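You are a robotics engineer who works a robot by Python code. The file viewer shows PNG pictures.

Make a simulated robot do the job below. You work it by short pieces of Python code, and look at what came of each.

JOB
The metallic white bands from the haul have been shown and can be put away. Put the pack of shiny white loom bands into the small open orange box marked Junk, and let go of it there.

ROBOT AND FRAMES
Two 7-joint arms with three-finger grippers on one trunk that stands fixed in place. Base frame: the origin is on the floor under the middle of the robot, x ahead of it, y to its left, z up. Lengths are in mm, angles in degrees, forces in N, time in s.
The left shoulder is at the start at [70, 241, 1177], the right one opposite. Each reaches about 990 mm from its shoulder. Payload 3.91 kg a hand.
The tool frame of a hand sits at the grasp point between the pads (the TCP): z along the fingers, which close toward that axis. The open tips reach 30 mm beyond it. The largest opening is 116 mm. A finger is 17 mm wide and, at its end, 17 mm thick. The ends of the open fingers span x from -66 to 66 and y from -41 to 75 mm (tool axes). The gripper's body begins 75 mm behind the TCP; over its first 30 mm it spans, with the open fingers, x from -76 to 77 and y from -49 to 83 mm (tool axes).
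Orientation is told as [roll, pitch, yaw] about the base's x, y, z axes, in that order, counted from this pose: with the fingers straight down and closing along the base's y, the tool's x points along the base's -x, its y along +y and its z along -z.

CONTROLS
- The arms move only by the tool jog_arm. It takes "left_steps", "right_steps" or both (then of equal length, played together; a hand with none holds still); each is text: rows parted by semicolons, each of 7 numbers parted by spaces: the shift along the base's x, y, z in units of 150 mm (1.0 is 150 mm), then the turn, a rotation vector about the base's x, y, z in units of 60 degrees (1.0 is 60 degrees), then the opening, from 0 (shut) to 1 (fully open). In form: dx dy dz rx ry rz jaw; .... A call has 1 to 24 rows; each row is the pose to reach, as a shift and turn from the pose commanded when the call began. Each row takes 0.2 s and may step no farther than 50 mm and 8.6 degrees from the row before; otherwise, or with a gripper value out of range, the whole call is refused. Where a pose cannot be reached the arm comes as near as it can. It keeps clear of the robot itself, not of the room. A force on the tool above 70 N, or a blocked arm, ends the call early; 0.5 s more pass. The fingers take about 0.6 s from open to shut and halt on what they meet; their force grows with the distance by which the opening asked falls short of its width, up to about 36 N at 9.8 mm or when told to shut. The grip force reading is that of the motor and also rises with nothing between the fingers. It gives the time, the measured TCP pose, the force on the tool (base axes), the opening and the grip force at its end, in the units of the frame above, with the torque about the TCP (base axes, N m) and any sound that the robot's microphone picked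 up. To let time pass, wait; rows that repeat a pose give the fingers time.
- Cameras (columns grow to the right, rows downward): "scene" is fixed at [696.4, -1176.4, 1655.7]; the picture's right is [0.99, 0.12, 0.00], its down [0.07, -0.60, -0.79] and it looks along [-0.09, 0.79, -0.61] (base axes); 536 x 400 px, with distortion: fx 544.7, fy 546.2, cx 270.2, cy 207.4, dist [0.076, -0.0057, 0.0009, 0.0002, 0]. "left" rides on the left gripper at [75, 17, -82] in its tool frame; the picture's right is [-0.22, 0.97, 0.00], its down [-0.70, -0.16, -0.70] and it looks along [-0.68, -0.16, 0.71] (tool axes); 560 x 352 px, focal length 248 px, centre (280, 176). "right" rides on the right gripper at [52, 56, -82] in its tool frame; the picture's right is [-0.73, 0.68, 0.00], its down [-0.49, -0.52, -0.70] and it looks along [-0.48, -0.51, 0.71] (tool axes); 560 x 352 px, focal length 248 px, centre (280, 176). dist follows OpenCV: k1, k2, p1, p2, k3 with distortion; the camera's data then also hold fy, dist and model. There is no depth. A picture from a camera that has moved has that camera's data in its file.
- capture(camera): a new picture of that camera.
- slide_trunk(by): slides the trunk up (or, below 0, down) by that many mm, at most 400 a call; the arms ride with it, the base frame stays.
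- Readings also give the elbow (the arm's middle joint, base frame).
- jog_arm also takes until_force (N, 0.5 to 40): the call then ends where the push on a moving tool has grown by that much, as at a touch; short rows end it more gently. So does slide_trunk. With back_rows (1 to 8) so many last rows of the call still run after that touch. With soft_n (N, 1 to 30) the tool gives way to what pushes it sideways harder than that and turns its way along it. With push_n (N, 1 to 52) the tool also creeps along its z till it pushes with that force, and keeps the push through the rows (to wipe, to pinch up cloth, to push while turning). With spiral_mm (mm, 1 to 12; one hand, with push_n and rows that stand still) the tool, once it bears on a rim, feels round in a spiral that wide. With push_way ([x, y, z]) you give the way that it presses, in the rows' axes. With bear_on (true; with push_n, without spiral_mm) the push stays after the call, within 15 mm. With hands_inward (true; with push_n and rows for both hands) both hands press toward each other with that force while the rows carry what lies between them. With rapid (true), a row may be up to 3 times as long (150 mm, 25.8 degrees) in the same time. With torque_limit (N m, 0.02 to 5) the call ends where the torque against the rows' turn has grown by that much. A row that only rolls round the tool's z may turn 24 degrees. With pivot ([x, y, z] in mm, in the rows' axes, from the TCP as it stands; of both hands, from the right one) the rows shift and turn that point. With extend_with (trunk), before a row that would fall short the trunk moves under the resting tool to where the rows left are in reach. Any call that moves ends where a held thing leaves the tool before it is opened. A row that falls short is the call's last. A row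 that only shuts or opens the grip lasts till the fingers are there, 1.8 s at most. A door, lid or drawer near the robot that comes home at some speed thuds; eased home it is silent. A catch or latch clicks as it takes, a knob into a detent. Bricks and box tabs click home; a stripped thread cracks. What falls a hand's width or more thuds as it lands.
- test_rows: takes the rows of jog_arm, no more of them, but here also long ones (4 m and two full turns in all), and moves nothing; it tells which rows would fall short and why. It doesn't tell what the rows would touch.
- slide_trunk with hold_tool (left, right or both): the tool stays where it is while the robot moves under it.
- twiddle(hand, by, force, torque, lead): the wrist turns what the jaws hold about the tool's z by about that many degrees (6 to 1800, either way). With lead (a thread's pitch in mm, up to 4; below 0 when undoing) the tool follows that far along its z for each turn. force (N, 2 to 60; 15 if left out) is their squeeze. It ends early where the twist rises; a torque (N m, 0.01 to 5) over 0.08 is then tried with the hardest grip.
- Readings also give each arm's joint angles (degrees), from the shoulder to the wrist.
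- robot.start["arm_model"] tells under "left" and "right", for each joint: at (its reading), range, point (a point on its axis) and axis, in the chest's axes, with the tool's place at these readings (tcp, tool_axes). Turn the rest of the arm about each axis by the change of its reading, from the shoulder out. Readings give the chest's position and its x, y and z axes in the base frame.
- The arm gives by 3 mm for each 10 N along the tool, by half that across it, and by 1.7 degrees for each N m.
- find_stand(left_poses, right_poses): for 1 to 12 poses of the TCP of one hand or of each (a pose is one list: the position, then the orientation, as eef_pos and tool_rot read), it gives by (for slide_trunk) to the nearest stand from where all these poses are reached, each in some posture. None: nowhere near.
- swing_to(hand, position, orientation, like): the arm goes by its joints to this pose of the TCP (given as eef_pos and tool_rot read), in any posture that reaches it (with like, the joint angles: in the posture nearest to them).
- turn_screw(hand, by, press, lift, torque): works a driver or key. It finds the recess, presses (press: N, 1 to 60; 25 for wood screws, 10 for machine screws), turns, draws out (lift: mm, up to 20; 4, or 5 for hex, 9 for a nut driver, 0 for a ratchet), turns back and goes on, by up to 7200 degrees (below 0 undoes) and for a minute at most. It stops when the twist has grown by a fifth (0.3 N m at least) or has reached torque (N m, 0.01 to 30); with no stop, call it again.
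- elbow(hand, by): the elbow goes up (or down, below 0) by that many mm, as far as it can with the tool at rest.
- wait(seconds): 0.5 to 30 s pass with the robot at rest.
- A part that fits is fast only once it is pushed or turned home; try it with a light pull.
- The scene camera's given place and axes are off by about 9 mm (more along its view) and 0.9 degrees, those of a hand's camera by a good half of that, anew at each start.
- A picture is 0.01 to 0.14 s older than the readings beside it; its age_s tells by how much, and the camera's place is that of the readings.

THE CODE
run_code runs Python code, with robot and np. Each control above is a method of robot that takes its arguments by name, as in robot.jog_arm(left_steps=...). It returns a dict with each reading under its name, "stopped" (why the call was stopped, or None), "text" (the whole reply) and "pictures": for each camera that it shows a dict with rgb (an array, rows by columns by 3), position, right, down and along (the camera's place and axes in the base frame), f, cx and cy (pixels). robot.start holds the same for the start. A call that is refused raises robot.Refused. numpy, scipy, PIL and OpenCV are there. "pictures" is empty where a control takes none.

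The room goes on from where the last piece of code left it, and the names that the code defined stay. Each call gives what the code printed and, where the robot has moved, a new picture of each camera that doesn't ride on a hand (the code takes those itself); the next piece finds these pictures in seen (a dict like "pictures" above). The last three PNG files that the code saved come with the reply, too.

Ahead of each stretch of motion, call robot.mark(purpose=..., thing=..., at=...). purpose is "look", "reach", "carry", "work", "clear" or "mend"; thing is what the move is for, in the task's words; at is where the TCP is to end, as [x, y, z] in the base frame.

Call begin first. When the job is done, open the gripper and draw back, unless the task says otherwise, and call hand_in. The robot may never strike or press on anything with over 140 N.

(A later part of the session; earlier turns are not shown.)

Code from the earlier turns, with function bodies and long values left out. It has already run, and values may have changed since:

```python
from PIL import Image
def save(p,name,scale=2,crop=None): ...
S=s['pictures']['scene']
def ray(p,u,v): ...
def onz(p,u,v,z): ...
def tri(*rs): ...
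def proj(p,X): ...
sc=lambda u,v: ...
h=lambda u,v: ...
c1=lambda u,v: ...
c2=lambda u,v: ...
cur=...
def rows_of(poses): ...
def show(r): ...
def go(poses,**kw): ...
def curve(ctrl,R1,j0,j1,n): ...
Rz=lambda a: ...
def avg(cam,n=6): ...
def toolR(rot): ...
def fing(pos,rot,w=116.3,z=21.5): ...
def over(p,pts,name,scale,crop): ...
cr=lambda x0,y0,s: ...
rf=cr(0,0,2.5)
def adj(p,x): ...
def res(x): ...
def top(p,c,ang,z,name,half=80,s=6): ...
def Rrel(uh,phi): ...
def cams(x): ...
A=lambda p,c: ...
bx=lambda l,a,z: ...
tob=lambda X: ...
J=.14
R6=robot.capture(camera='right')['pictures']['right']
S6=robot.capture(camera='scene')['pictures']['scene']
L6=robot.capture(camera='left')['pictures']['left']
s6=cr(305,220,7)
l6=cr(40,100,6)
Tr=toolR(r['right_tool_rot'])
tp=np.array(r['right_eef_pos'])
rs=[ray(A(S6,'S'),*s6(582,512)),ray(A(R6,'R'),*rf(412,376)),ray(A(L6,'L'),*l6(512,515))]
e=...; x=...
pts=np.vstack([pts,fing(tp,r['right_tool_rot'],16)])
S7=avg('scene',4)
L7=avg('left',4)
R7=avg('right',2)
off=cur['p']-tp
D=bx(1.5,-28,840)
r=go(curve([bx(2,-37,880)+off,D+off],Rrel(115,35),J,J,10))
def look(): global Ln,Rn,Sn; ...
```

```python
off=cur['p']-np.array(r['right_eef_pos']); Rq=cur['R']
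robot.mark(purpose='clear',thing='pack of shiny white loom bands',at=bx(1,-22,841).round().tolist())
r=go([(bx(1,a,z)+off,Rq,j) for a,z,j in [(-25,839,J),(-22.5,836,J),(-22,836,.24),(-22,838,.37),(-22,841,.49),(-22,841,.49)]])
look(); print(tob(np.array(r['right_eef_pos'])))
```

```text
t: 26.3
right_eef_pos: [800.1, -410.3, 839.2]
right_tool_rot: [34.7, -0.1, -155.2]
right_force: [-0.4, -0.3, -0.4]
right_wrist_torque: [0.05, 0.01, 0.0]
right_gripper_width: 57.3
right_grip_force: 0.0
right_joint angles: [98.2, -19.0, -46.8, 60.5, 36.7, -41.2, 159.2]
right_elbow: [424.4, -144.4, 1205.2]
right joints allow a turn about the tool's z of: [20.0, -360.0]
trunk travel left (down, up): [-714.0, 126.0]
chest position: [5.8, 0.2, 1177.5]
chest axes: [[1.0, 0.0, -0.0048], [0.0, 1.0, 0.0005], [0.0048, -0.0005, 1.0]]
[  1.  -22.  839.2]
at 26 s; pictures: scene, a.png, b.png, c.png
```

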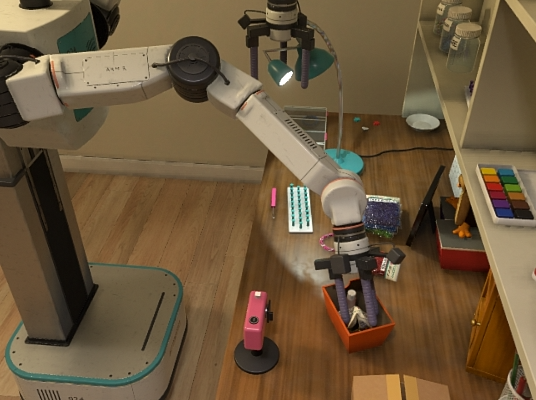

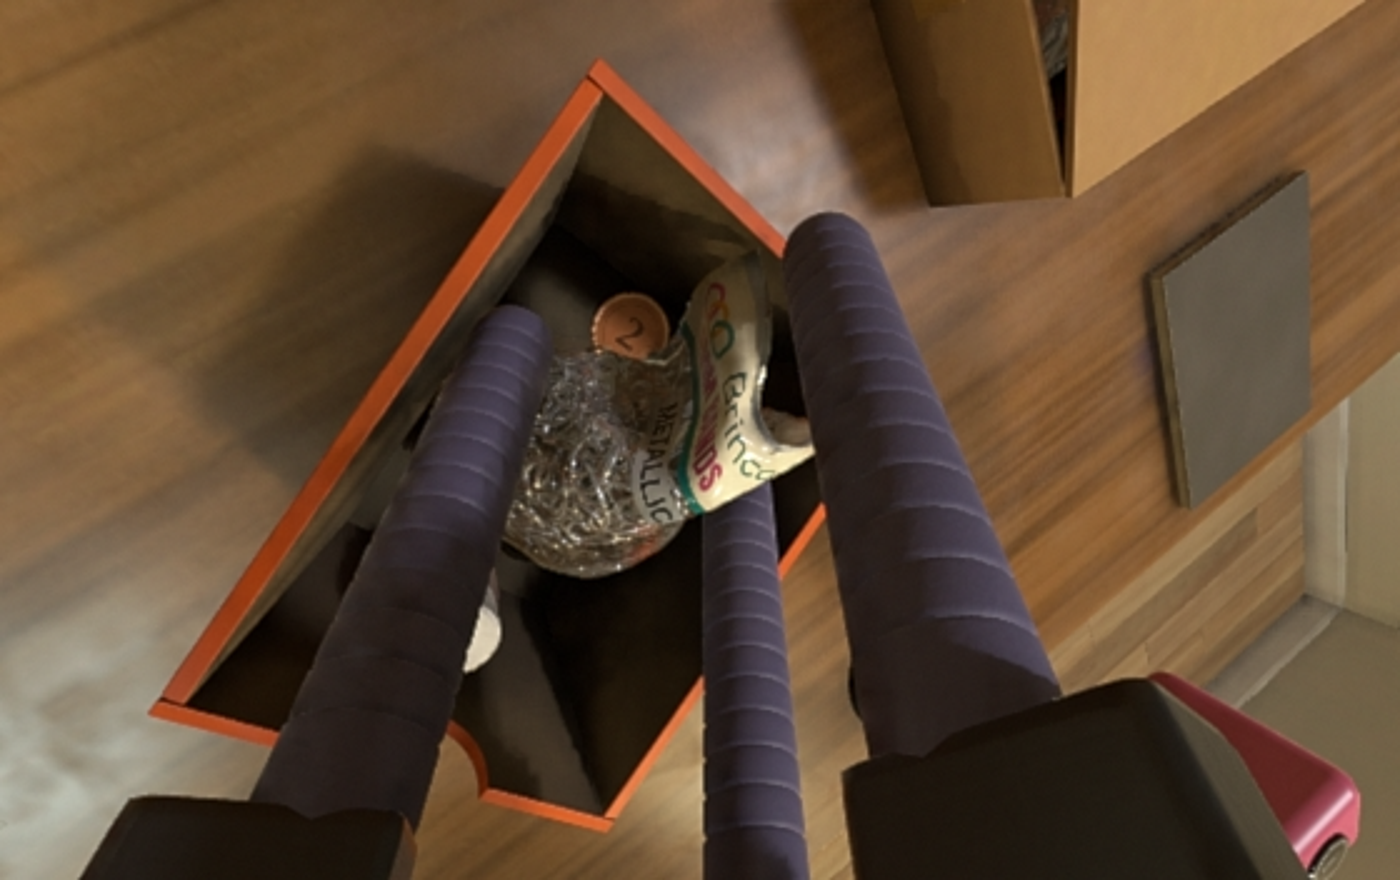

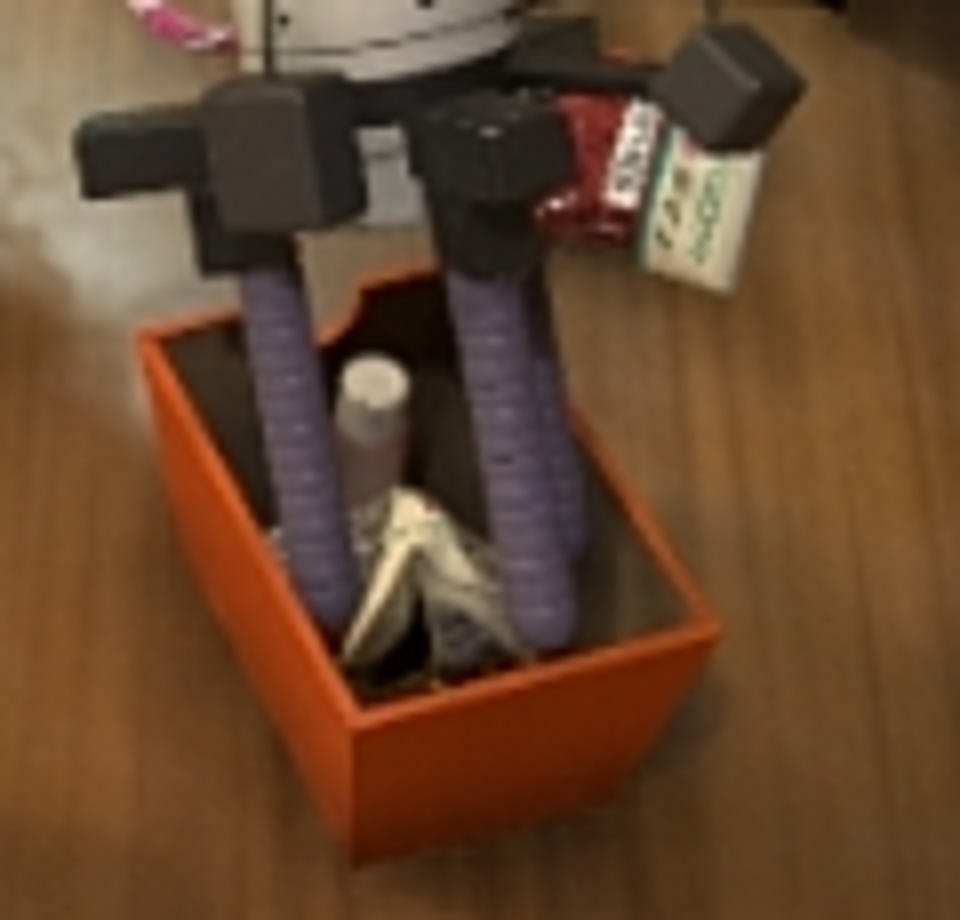

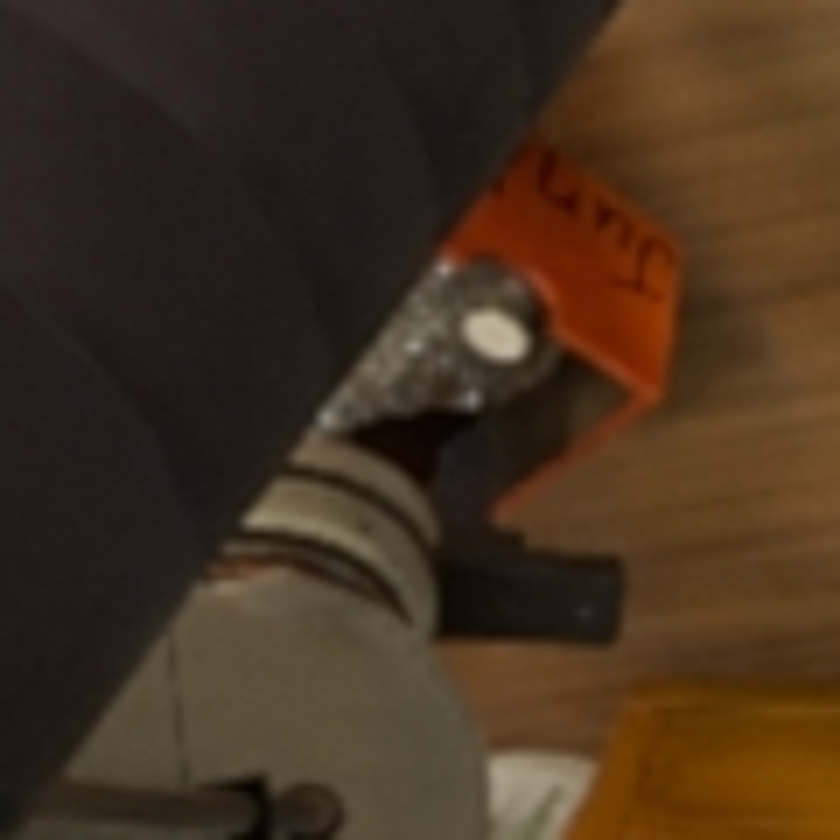

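```python
E=bx(-25,45,985)
robot.mark(purpose='clear',thing='pack of shiny white loom bands',at=E.round().tolist())
ps=curve([bx(1,-2,885)+off,bx(1,20,935)+off,E+off],Rrel(122,28),.49,.49,11)
ps=[(p,q,float(np.clip(.49+.51*(p[2]-885)/80,.49,1))) for p,q,j in ps]
r=go(ps); look()
```

```text
t: 28.9
right_eef_pos: [748.8, -360.9, 984.4]
right_tool_rot: [28.0, 0.1, -148.1]
right_force: [-0.3, -0.1, 0.1]
right_wrist_torque: [0.02, 0.02, -0.01]
right_gripper_width: 116.1
right_grip_force: 0.0
right_joint angles: [127.4, -18.7, -26.9, 81.6, 25.2, -41.8, 149.8]
right_elbow: [369.7, -137.0, 1370.6]
right joints allow a turn about the tool's z of: [0.0, -360.0]
trunk travel left (down, up): [-714.0, 126.0]
chest position: [4.7, -0.4, 1177.7]
chest axes: [[1.0, 0.0, -0.0044], [0.0, 1.0, 0.0004], [0.0044, -0.0004, 1.0]]
at 29 s; pictures: scene, a.png, b.png, c.png
```

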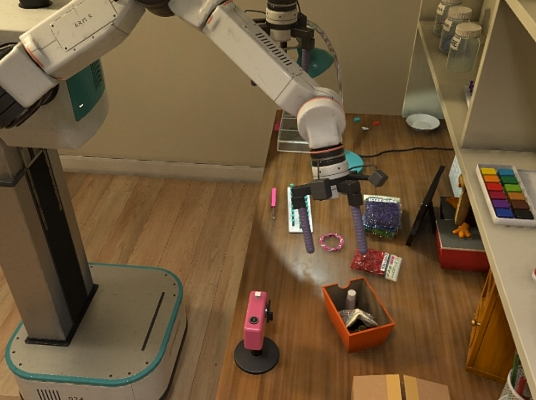

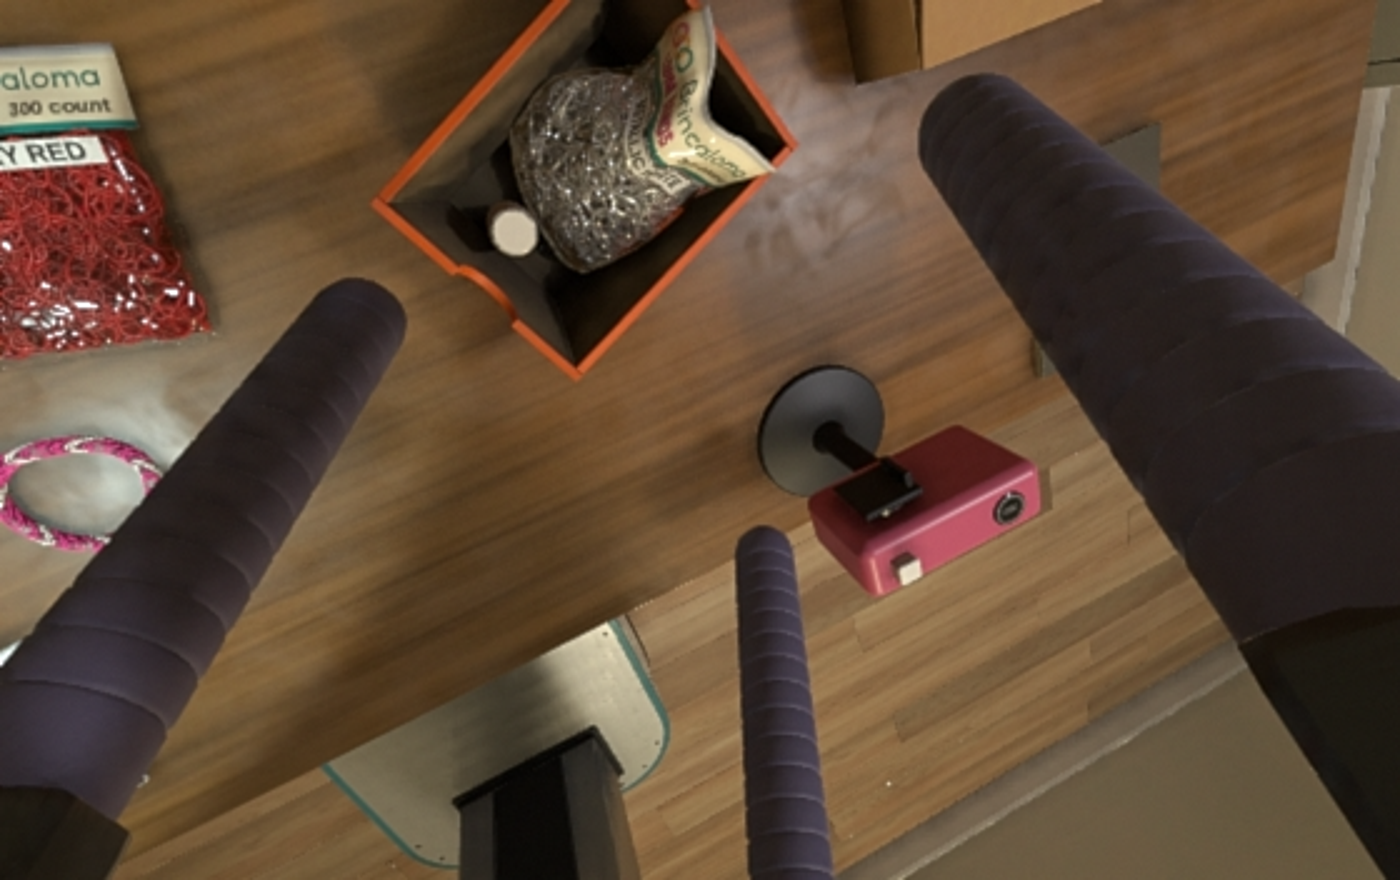

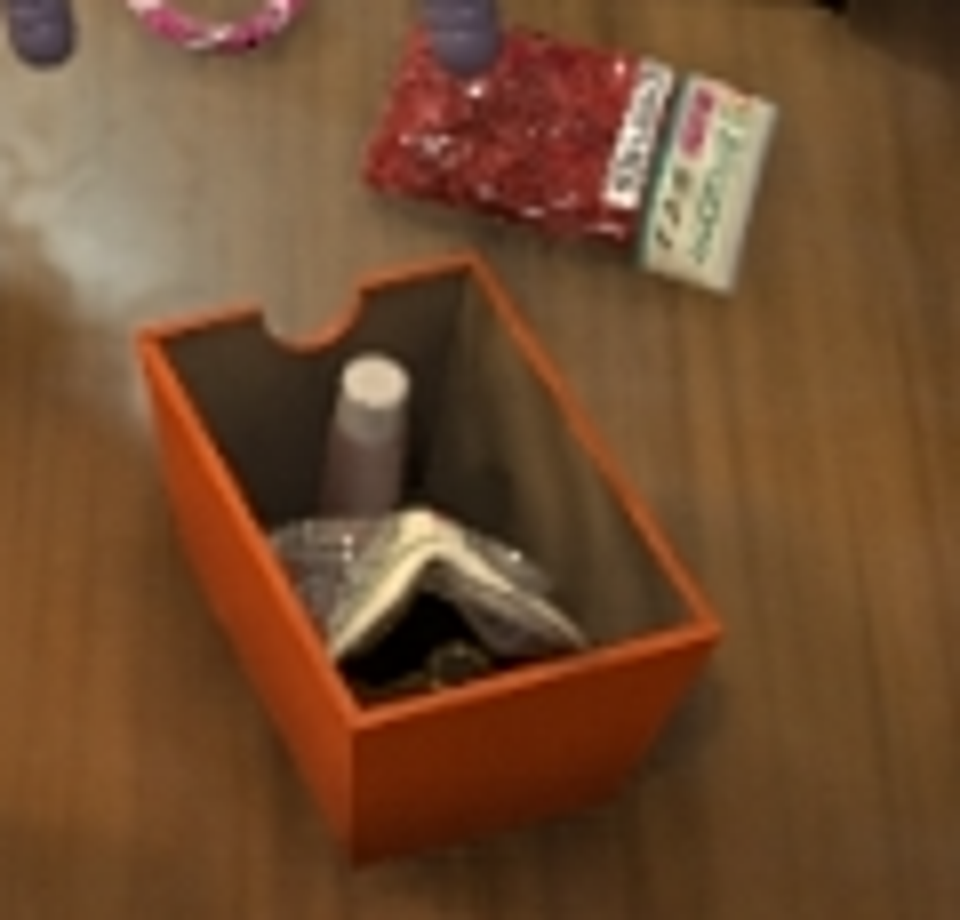

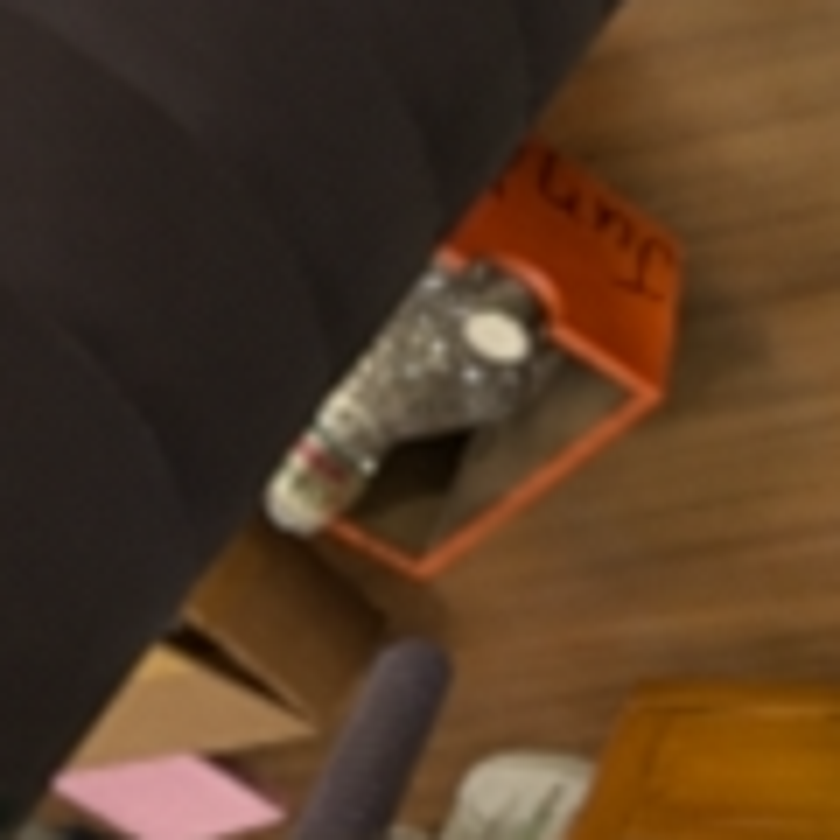

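```python
s8=cr(305,245,8); l8=cr(60,110,7)
for n,a,b in [('apex',(432,548),(711,113)),('earL',(328,662),(776,169)),('earR',(592,648),(708,6)),('green',(418,512),(651,143))]:
    x,e=tri(ray(A(Sn,'S'),*s8(*a)),ray(A(Rn,'R'),*rf(*b))); print(n,tob(x),e)
x,e=tri(ray(A(Ln,'L'),*l8(285,530)),ray(A(Rn,'R'),*rf(711,113))); print(tob(x),e)
S9=robot.capture(camera='scene')['pictures']['scene'];R9=robot.capture(camera='right')['pictures']['right']
Image.fromarray(np.hstack([S['rgb'][:,200:],S9['rgb'][:,200:]])).resize((1344,800),Image.BICUBIC).save('a.png')
q=dict(R9);q['rgb']=(255*(R9['rgb']/255.)**.7).astype(np.uint8);save(q,'b.png',6,(140,0,330,160))
```

```text
apex [-13.9 -38.4 843.9] [np.float64(1.8), np.float64(1.8)]
earL [-48.4 -51.2 829.6] [np.float64(0.3), np.float64(0.3)]
earR [ 12.7 -66.8 830.4] [np.float64(1.4), np.float64(1.4)]
green [ -6.8 -17.4 832.4] [np.float64(1.4), np.float64(1.4)]
[ -3.7 -30.9 864.9] [np.float64(5.2), np.float64(5.2)]
at 29 s; pictures: a.png, b.png
```

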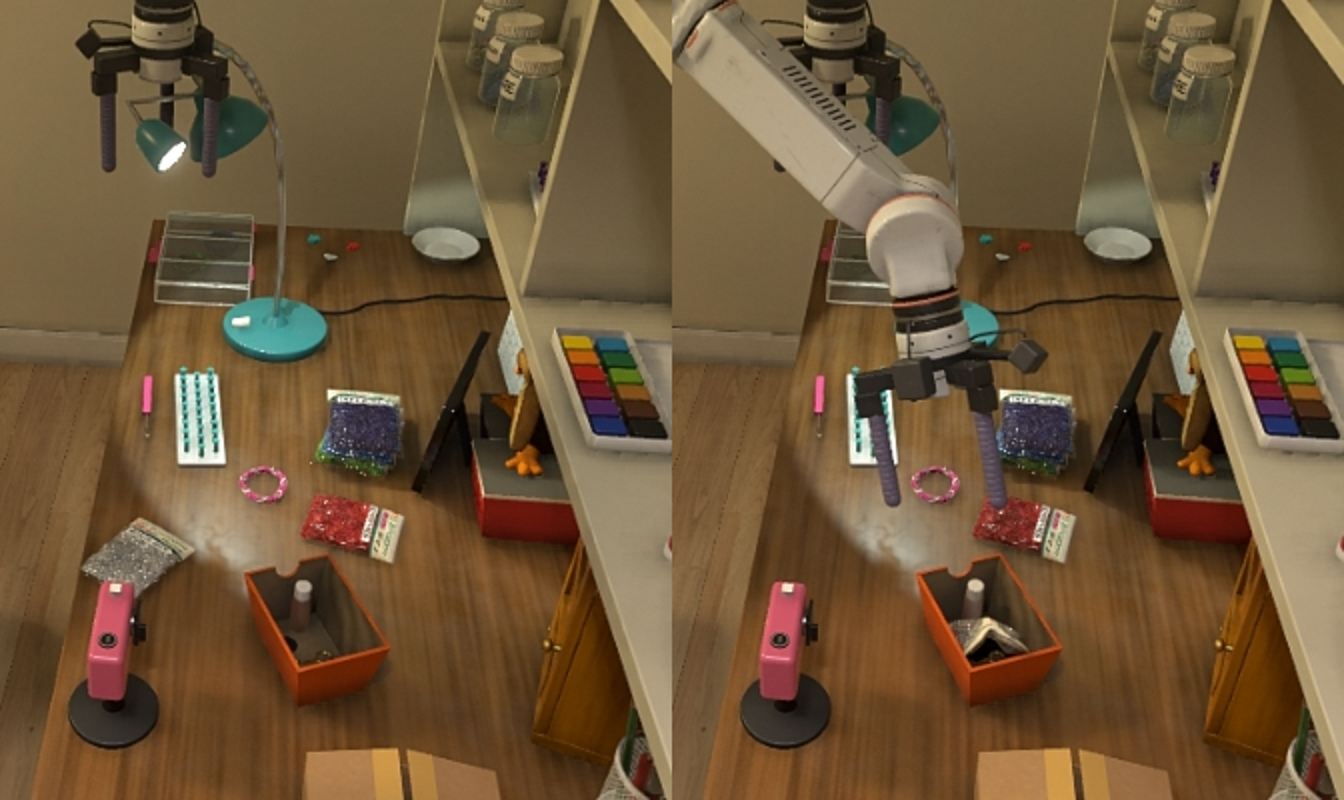

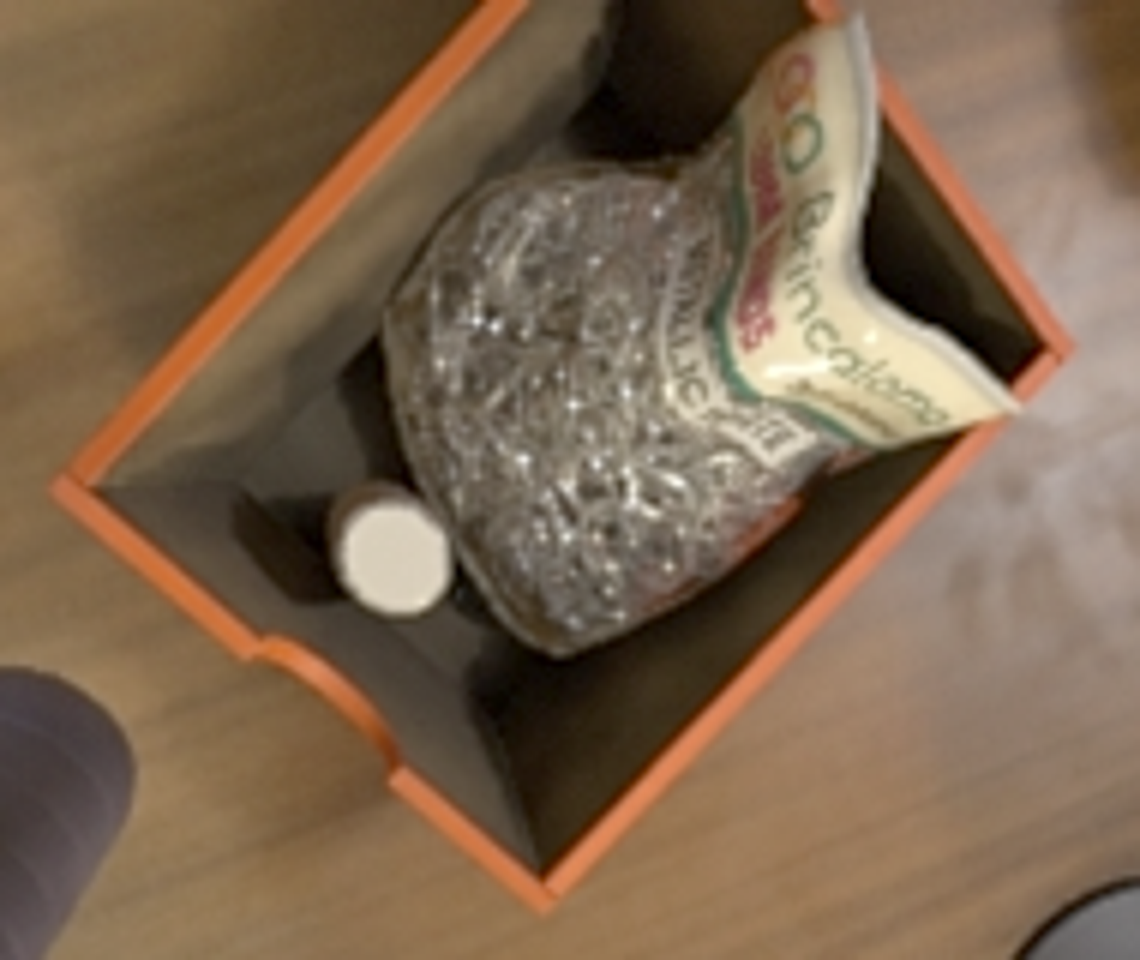

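```python
off=cur['p']-np.array(r['right_eef_pos']); Rt=Rrel(124,20)
T1=bx(-7,-3,874); T2=bx(-4,-25,814)
ps=curve([bx(-9,16,925)+off,T1+off],Rt,1,0,9)
ps=[(p,q,max(0,1-(i+1)/6)) for i,(p,q,j) in enumerate(ps)]
ps2=[(T1+(T2-T1)*s+off,Rt,0) for s in np.linspace(0,1,14)[1:]]
t=robot.test_rows(right_steps=rows_of(ps+ps2))['text']; print(t)
if 'every row' in t:
    robot.mark(purpose='reach',thing='pack of shiny white loom bands',at=T1.round().tolist())
    r=go(ps)
    if not r['stopped']:
        robot.mark(purpose='work',thing='pack of shiny white loom bands',at=T2.round().tolist())
        r=go(ps2,until_force=3)
    look(); print(tob(np.array(r['right_eef_pos'])))
```

```text
every row is in reach
t: 30.9
right_eef_pos: [784.9, -395.9, 872.0]
right_tool_rot: [20.1, -0.2, -145.9]
right_force: [0.1, -0.6, 0.7]
right_wrist_torque: [0.01, 0.01, 0.03]
right_gripper_width: 8.5
right_grip_force: 35.5
right_joint angles: [112.1, -6.6, -25.0, 63.9, 26.3, -45.3, 146.1]
right_elbow: [423.4, -211.4, 1289.7]
right joints allow a turn about the tool's z of: [30.0, -360.0]
trunk travel left (down, up): [-714.0, 126.0]
chest position: [5.2, -0.8, 1177.7]
chest axes: [[1.0, 0.0, -0.0047], [0.0, 1.0, 0.0008], [0.0047, -0.0008, 1.0]]
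t: 34.4
right_eef_pos: [796.0, -415.2, 813.4]
right_tool_rot: [20.1, -0.2, -145.9]
right_force: [-0.6, 0.7, 0.8]
right_wrist_torque: [0.04, -0.03, -0.01]
right_gripper_width: 8.5
right_grip_force: 35.5
right_joint angles: [103.4, -3.3, -25.6, 55.4, 26.1, -44.3, 146.4]
right_elbow: [437.4, -231.9, 1238.0]
right joints allow a turn about the tool's z of: [30.0, -360.0]
trunk travel left (down, up): [-714.0, 126.0]
chest position: [5.1, -0.8, 1177.7]
chest axes: [[1.0, 0.0001, -0.0047], [0.0, 1.0, 0.0008], [0.0047, -0.0008, 1.0]]
[ -4.8 -24.8 813.4]
at 34 s; pictures: scene, a.png, b.png, c.png
```

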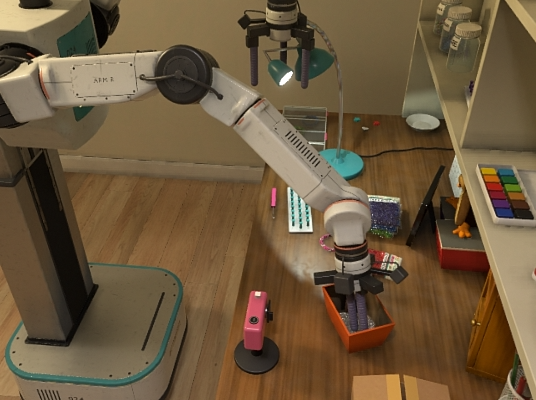

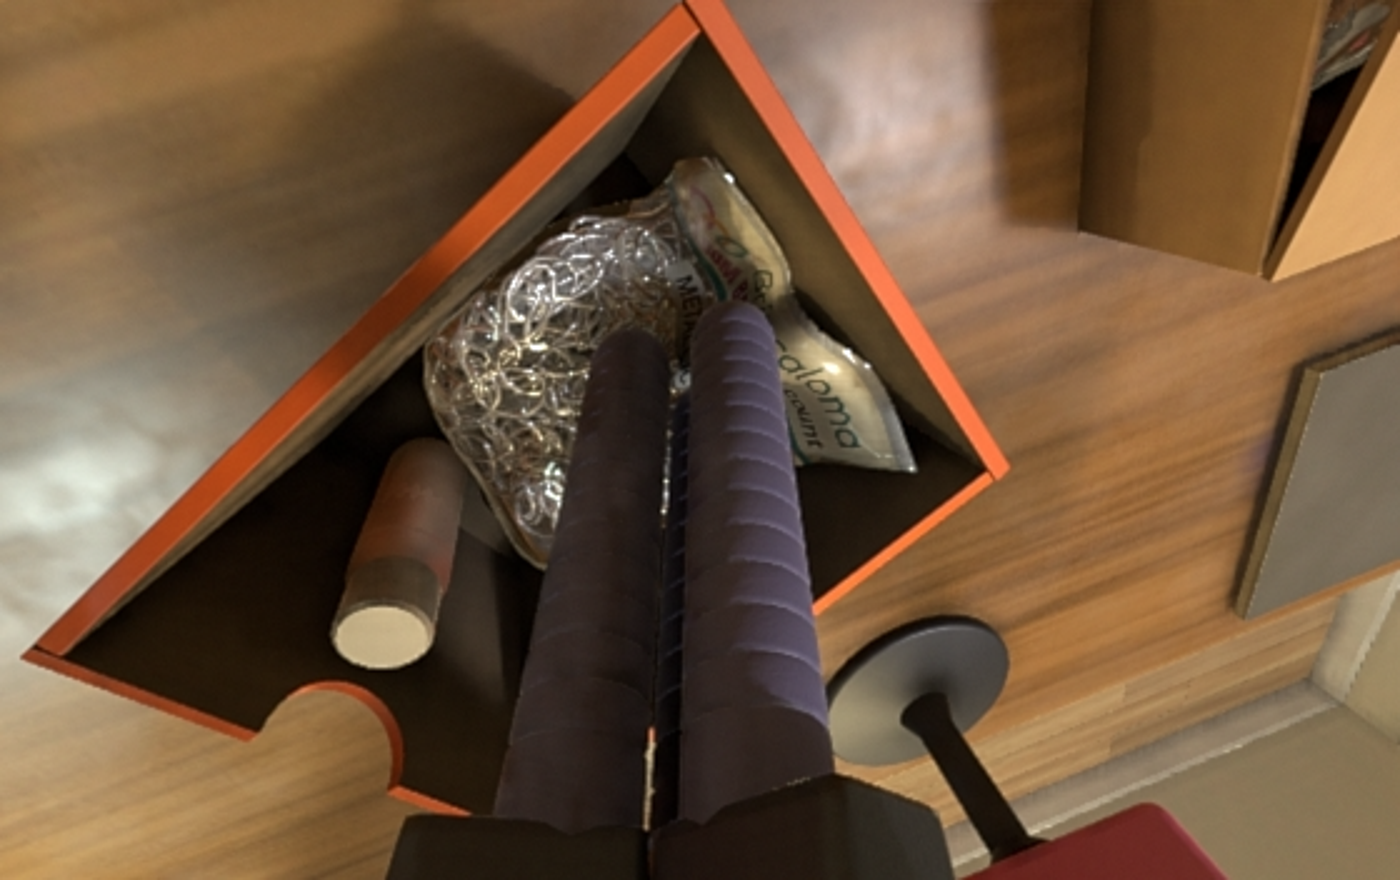

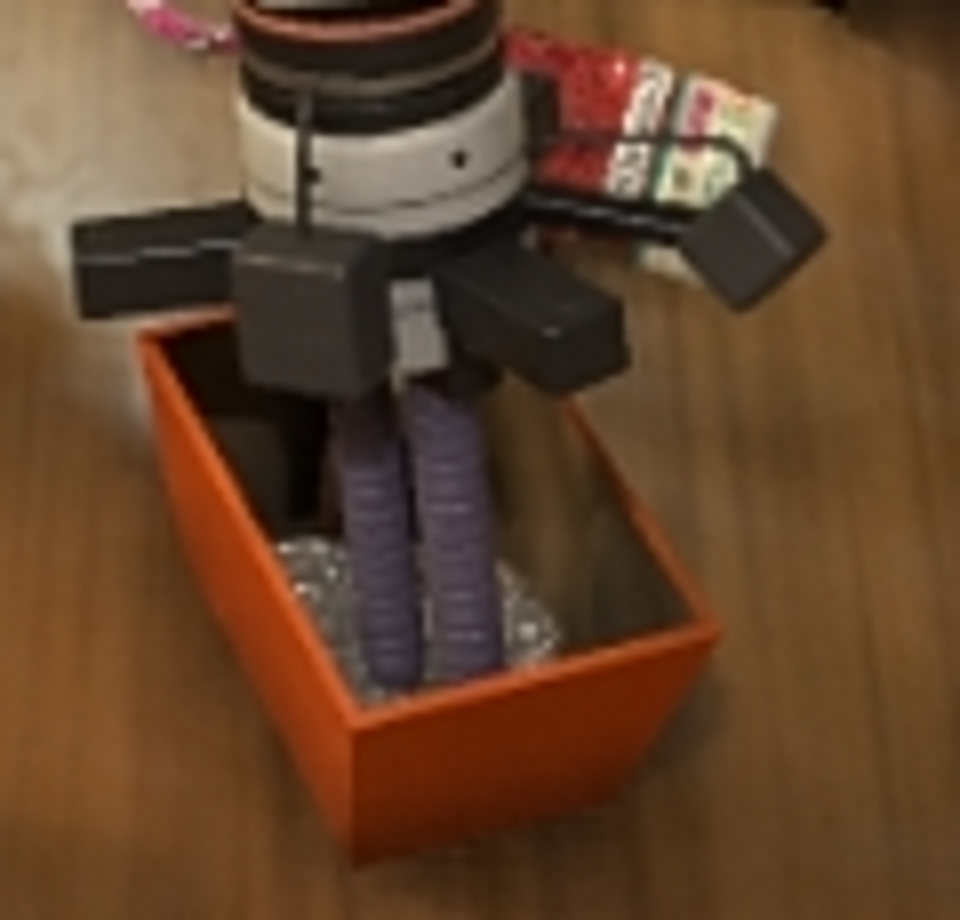

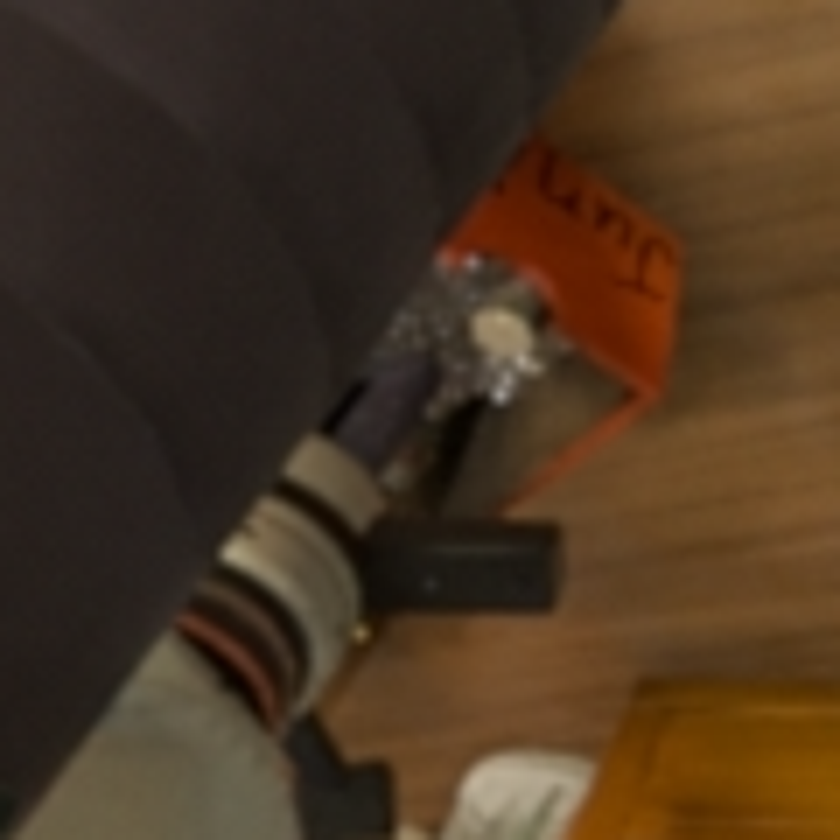

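```python
off=cur['p']-np.array(r['right_eef_pos']); E=bx(-25,45,985)
robot.mark(purpose='clear',thing='pack of shiny white loom bands',at=E.round().tolist())
ps=curve([bx(-6,-3,875)+off,bx(-8,20,935)+off,E+off],Rrel(124,30),0,0,12)
ps=[(p,q,float(np.clip(.11+.89*(p[2]-875)/100,.11,1))) for p,q,j in ps]
r=go(ps); look()
print(tob(tri(ray(A(Ln,'L'),*l8(502,331)),ray(A(Sn,'S'),*s8(376,378)))[0]))
```

```text
t: 37.3
right_eef_pos: [749.4, -359.0, 985.8]
right_tool_rot: [29.7, -0.1, -146.3]
right_force: [-0.2, -0.3, 0.6]
right_wrist_torque: [0.01, 0.01, -0.03]
right_gripper_width: 115.8
right_grip_force: 0.0
right_joint angles: [128.6, -18.4, -25.1, 82.8, 20.2, -39.1, 150.8]
right_elbow: [367.6, -138.0, 1374.0]
right joints allow a turn about the tool's z of: [0.0, -360.0]
trunk travel left (down, up): [-714.0, 126.0]
chest position: [4.3, -0.3, 1176.1]
chest axes: [[1.0, 0.0, -0.0045], [0.0, 1.0, 0.0004], [0.0045, -0.0004, 1.0]]
[  8.7  42.1 816.1]
at 37 s; pictures: scene, a.png, b.png, c.png
```

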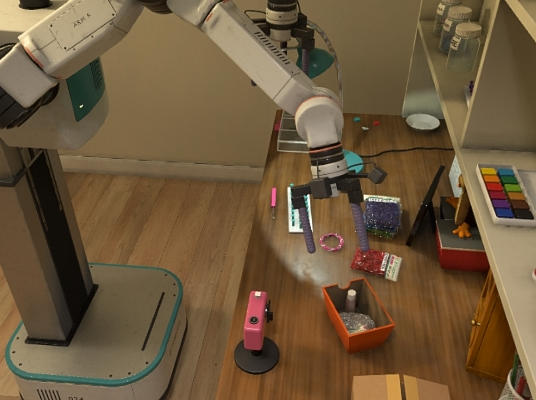

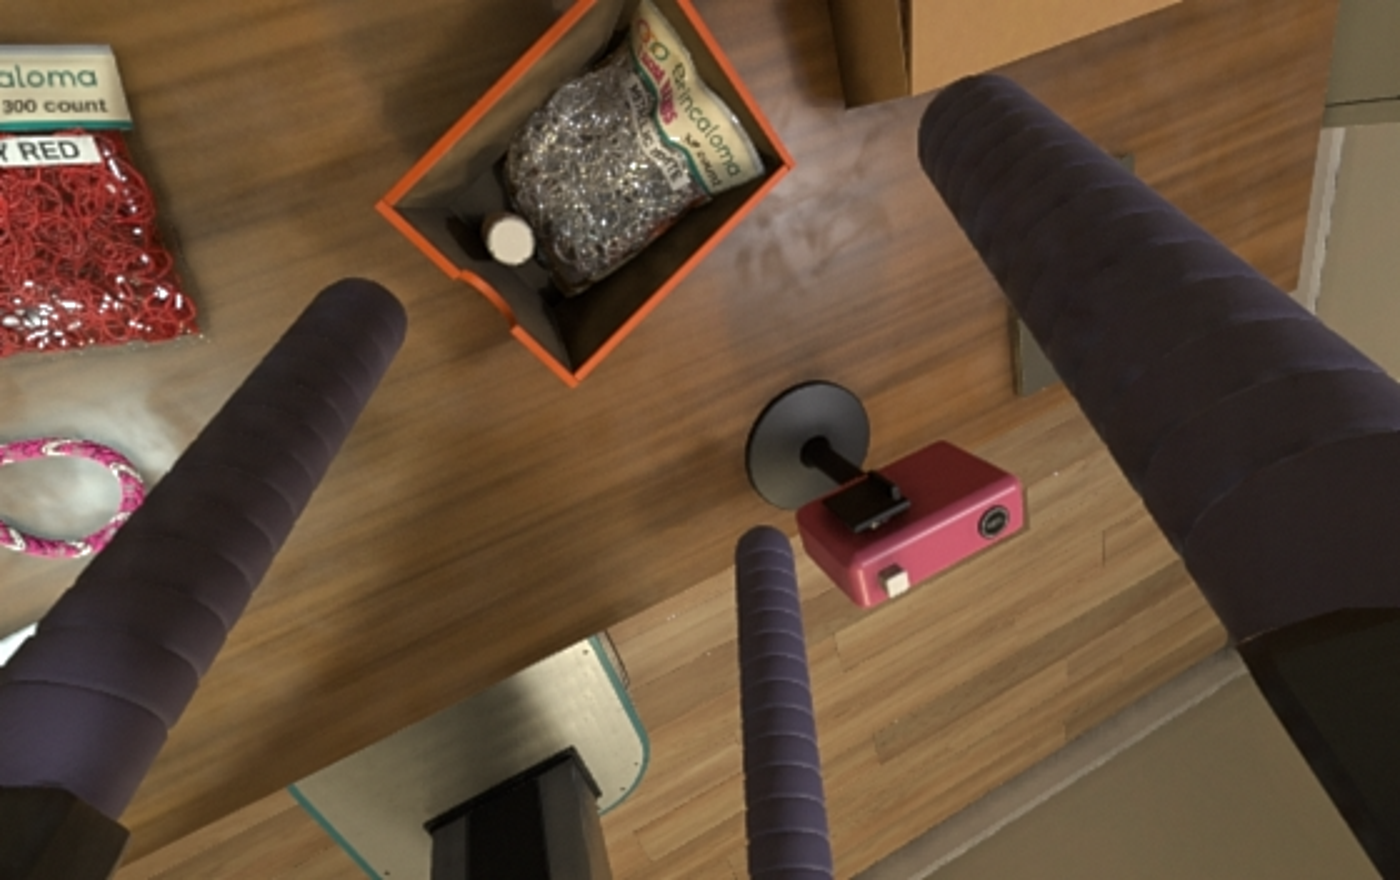

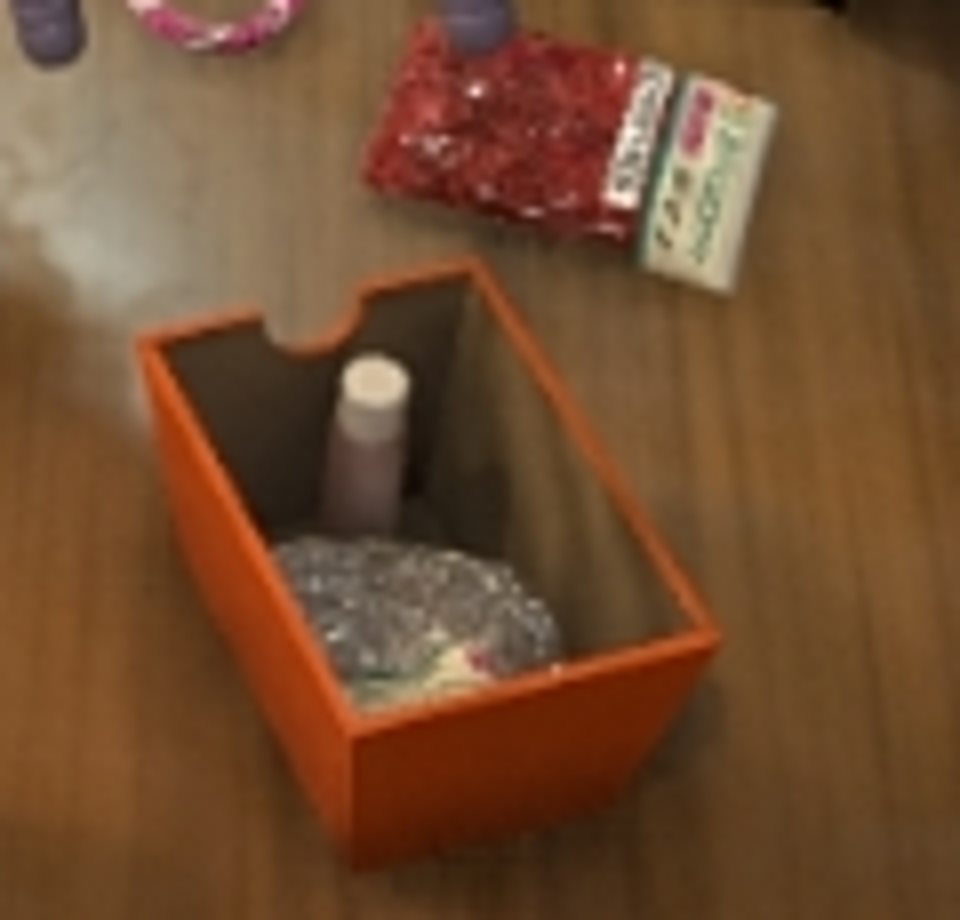

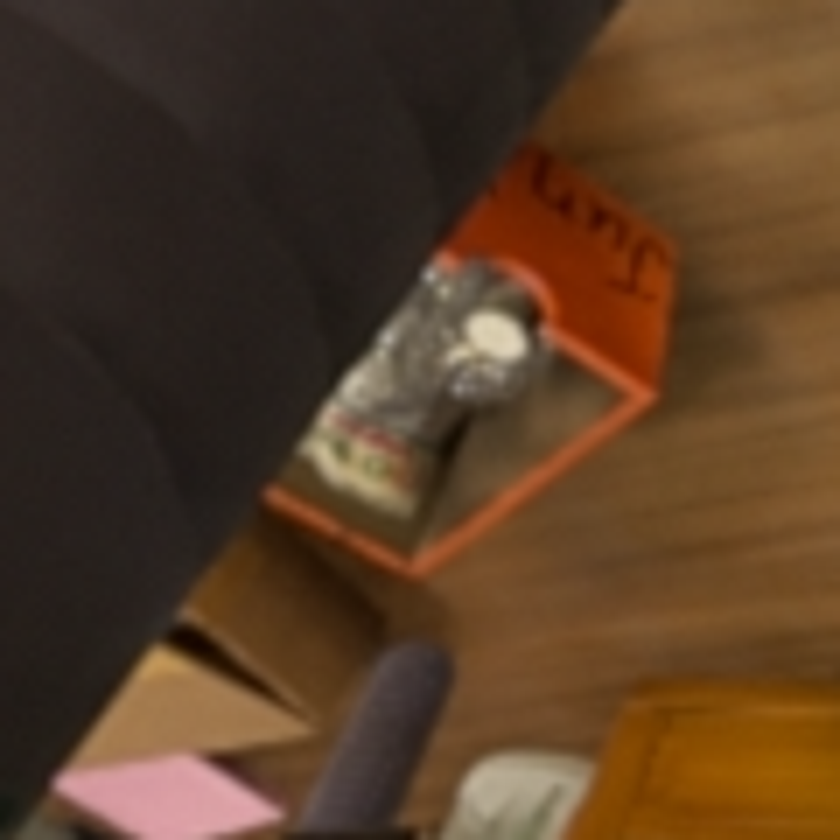

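Request:
hand_in()

```text
Handed in.
```

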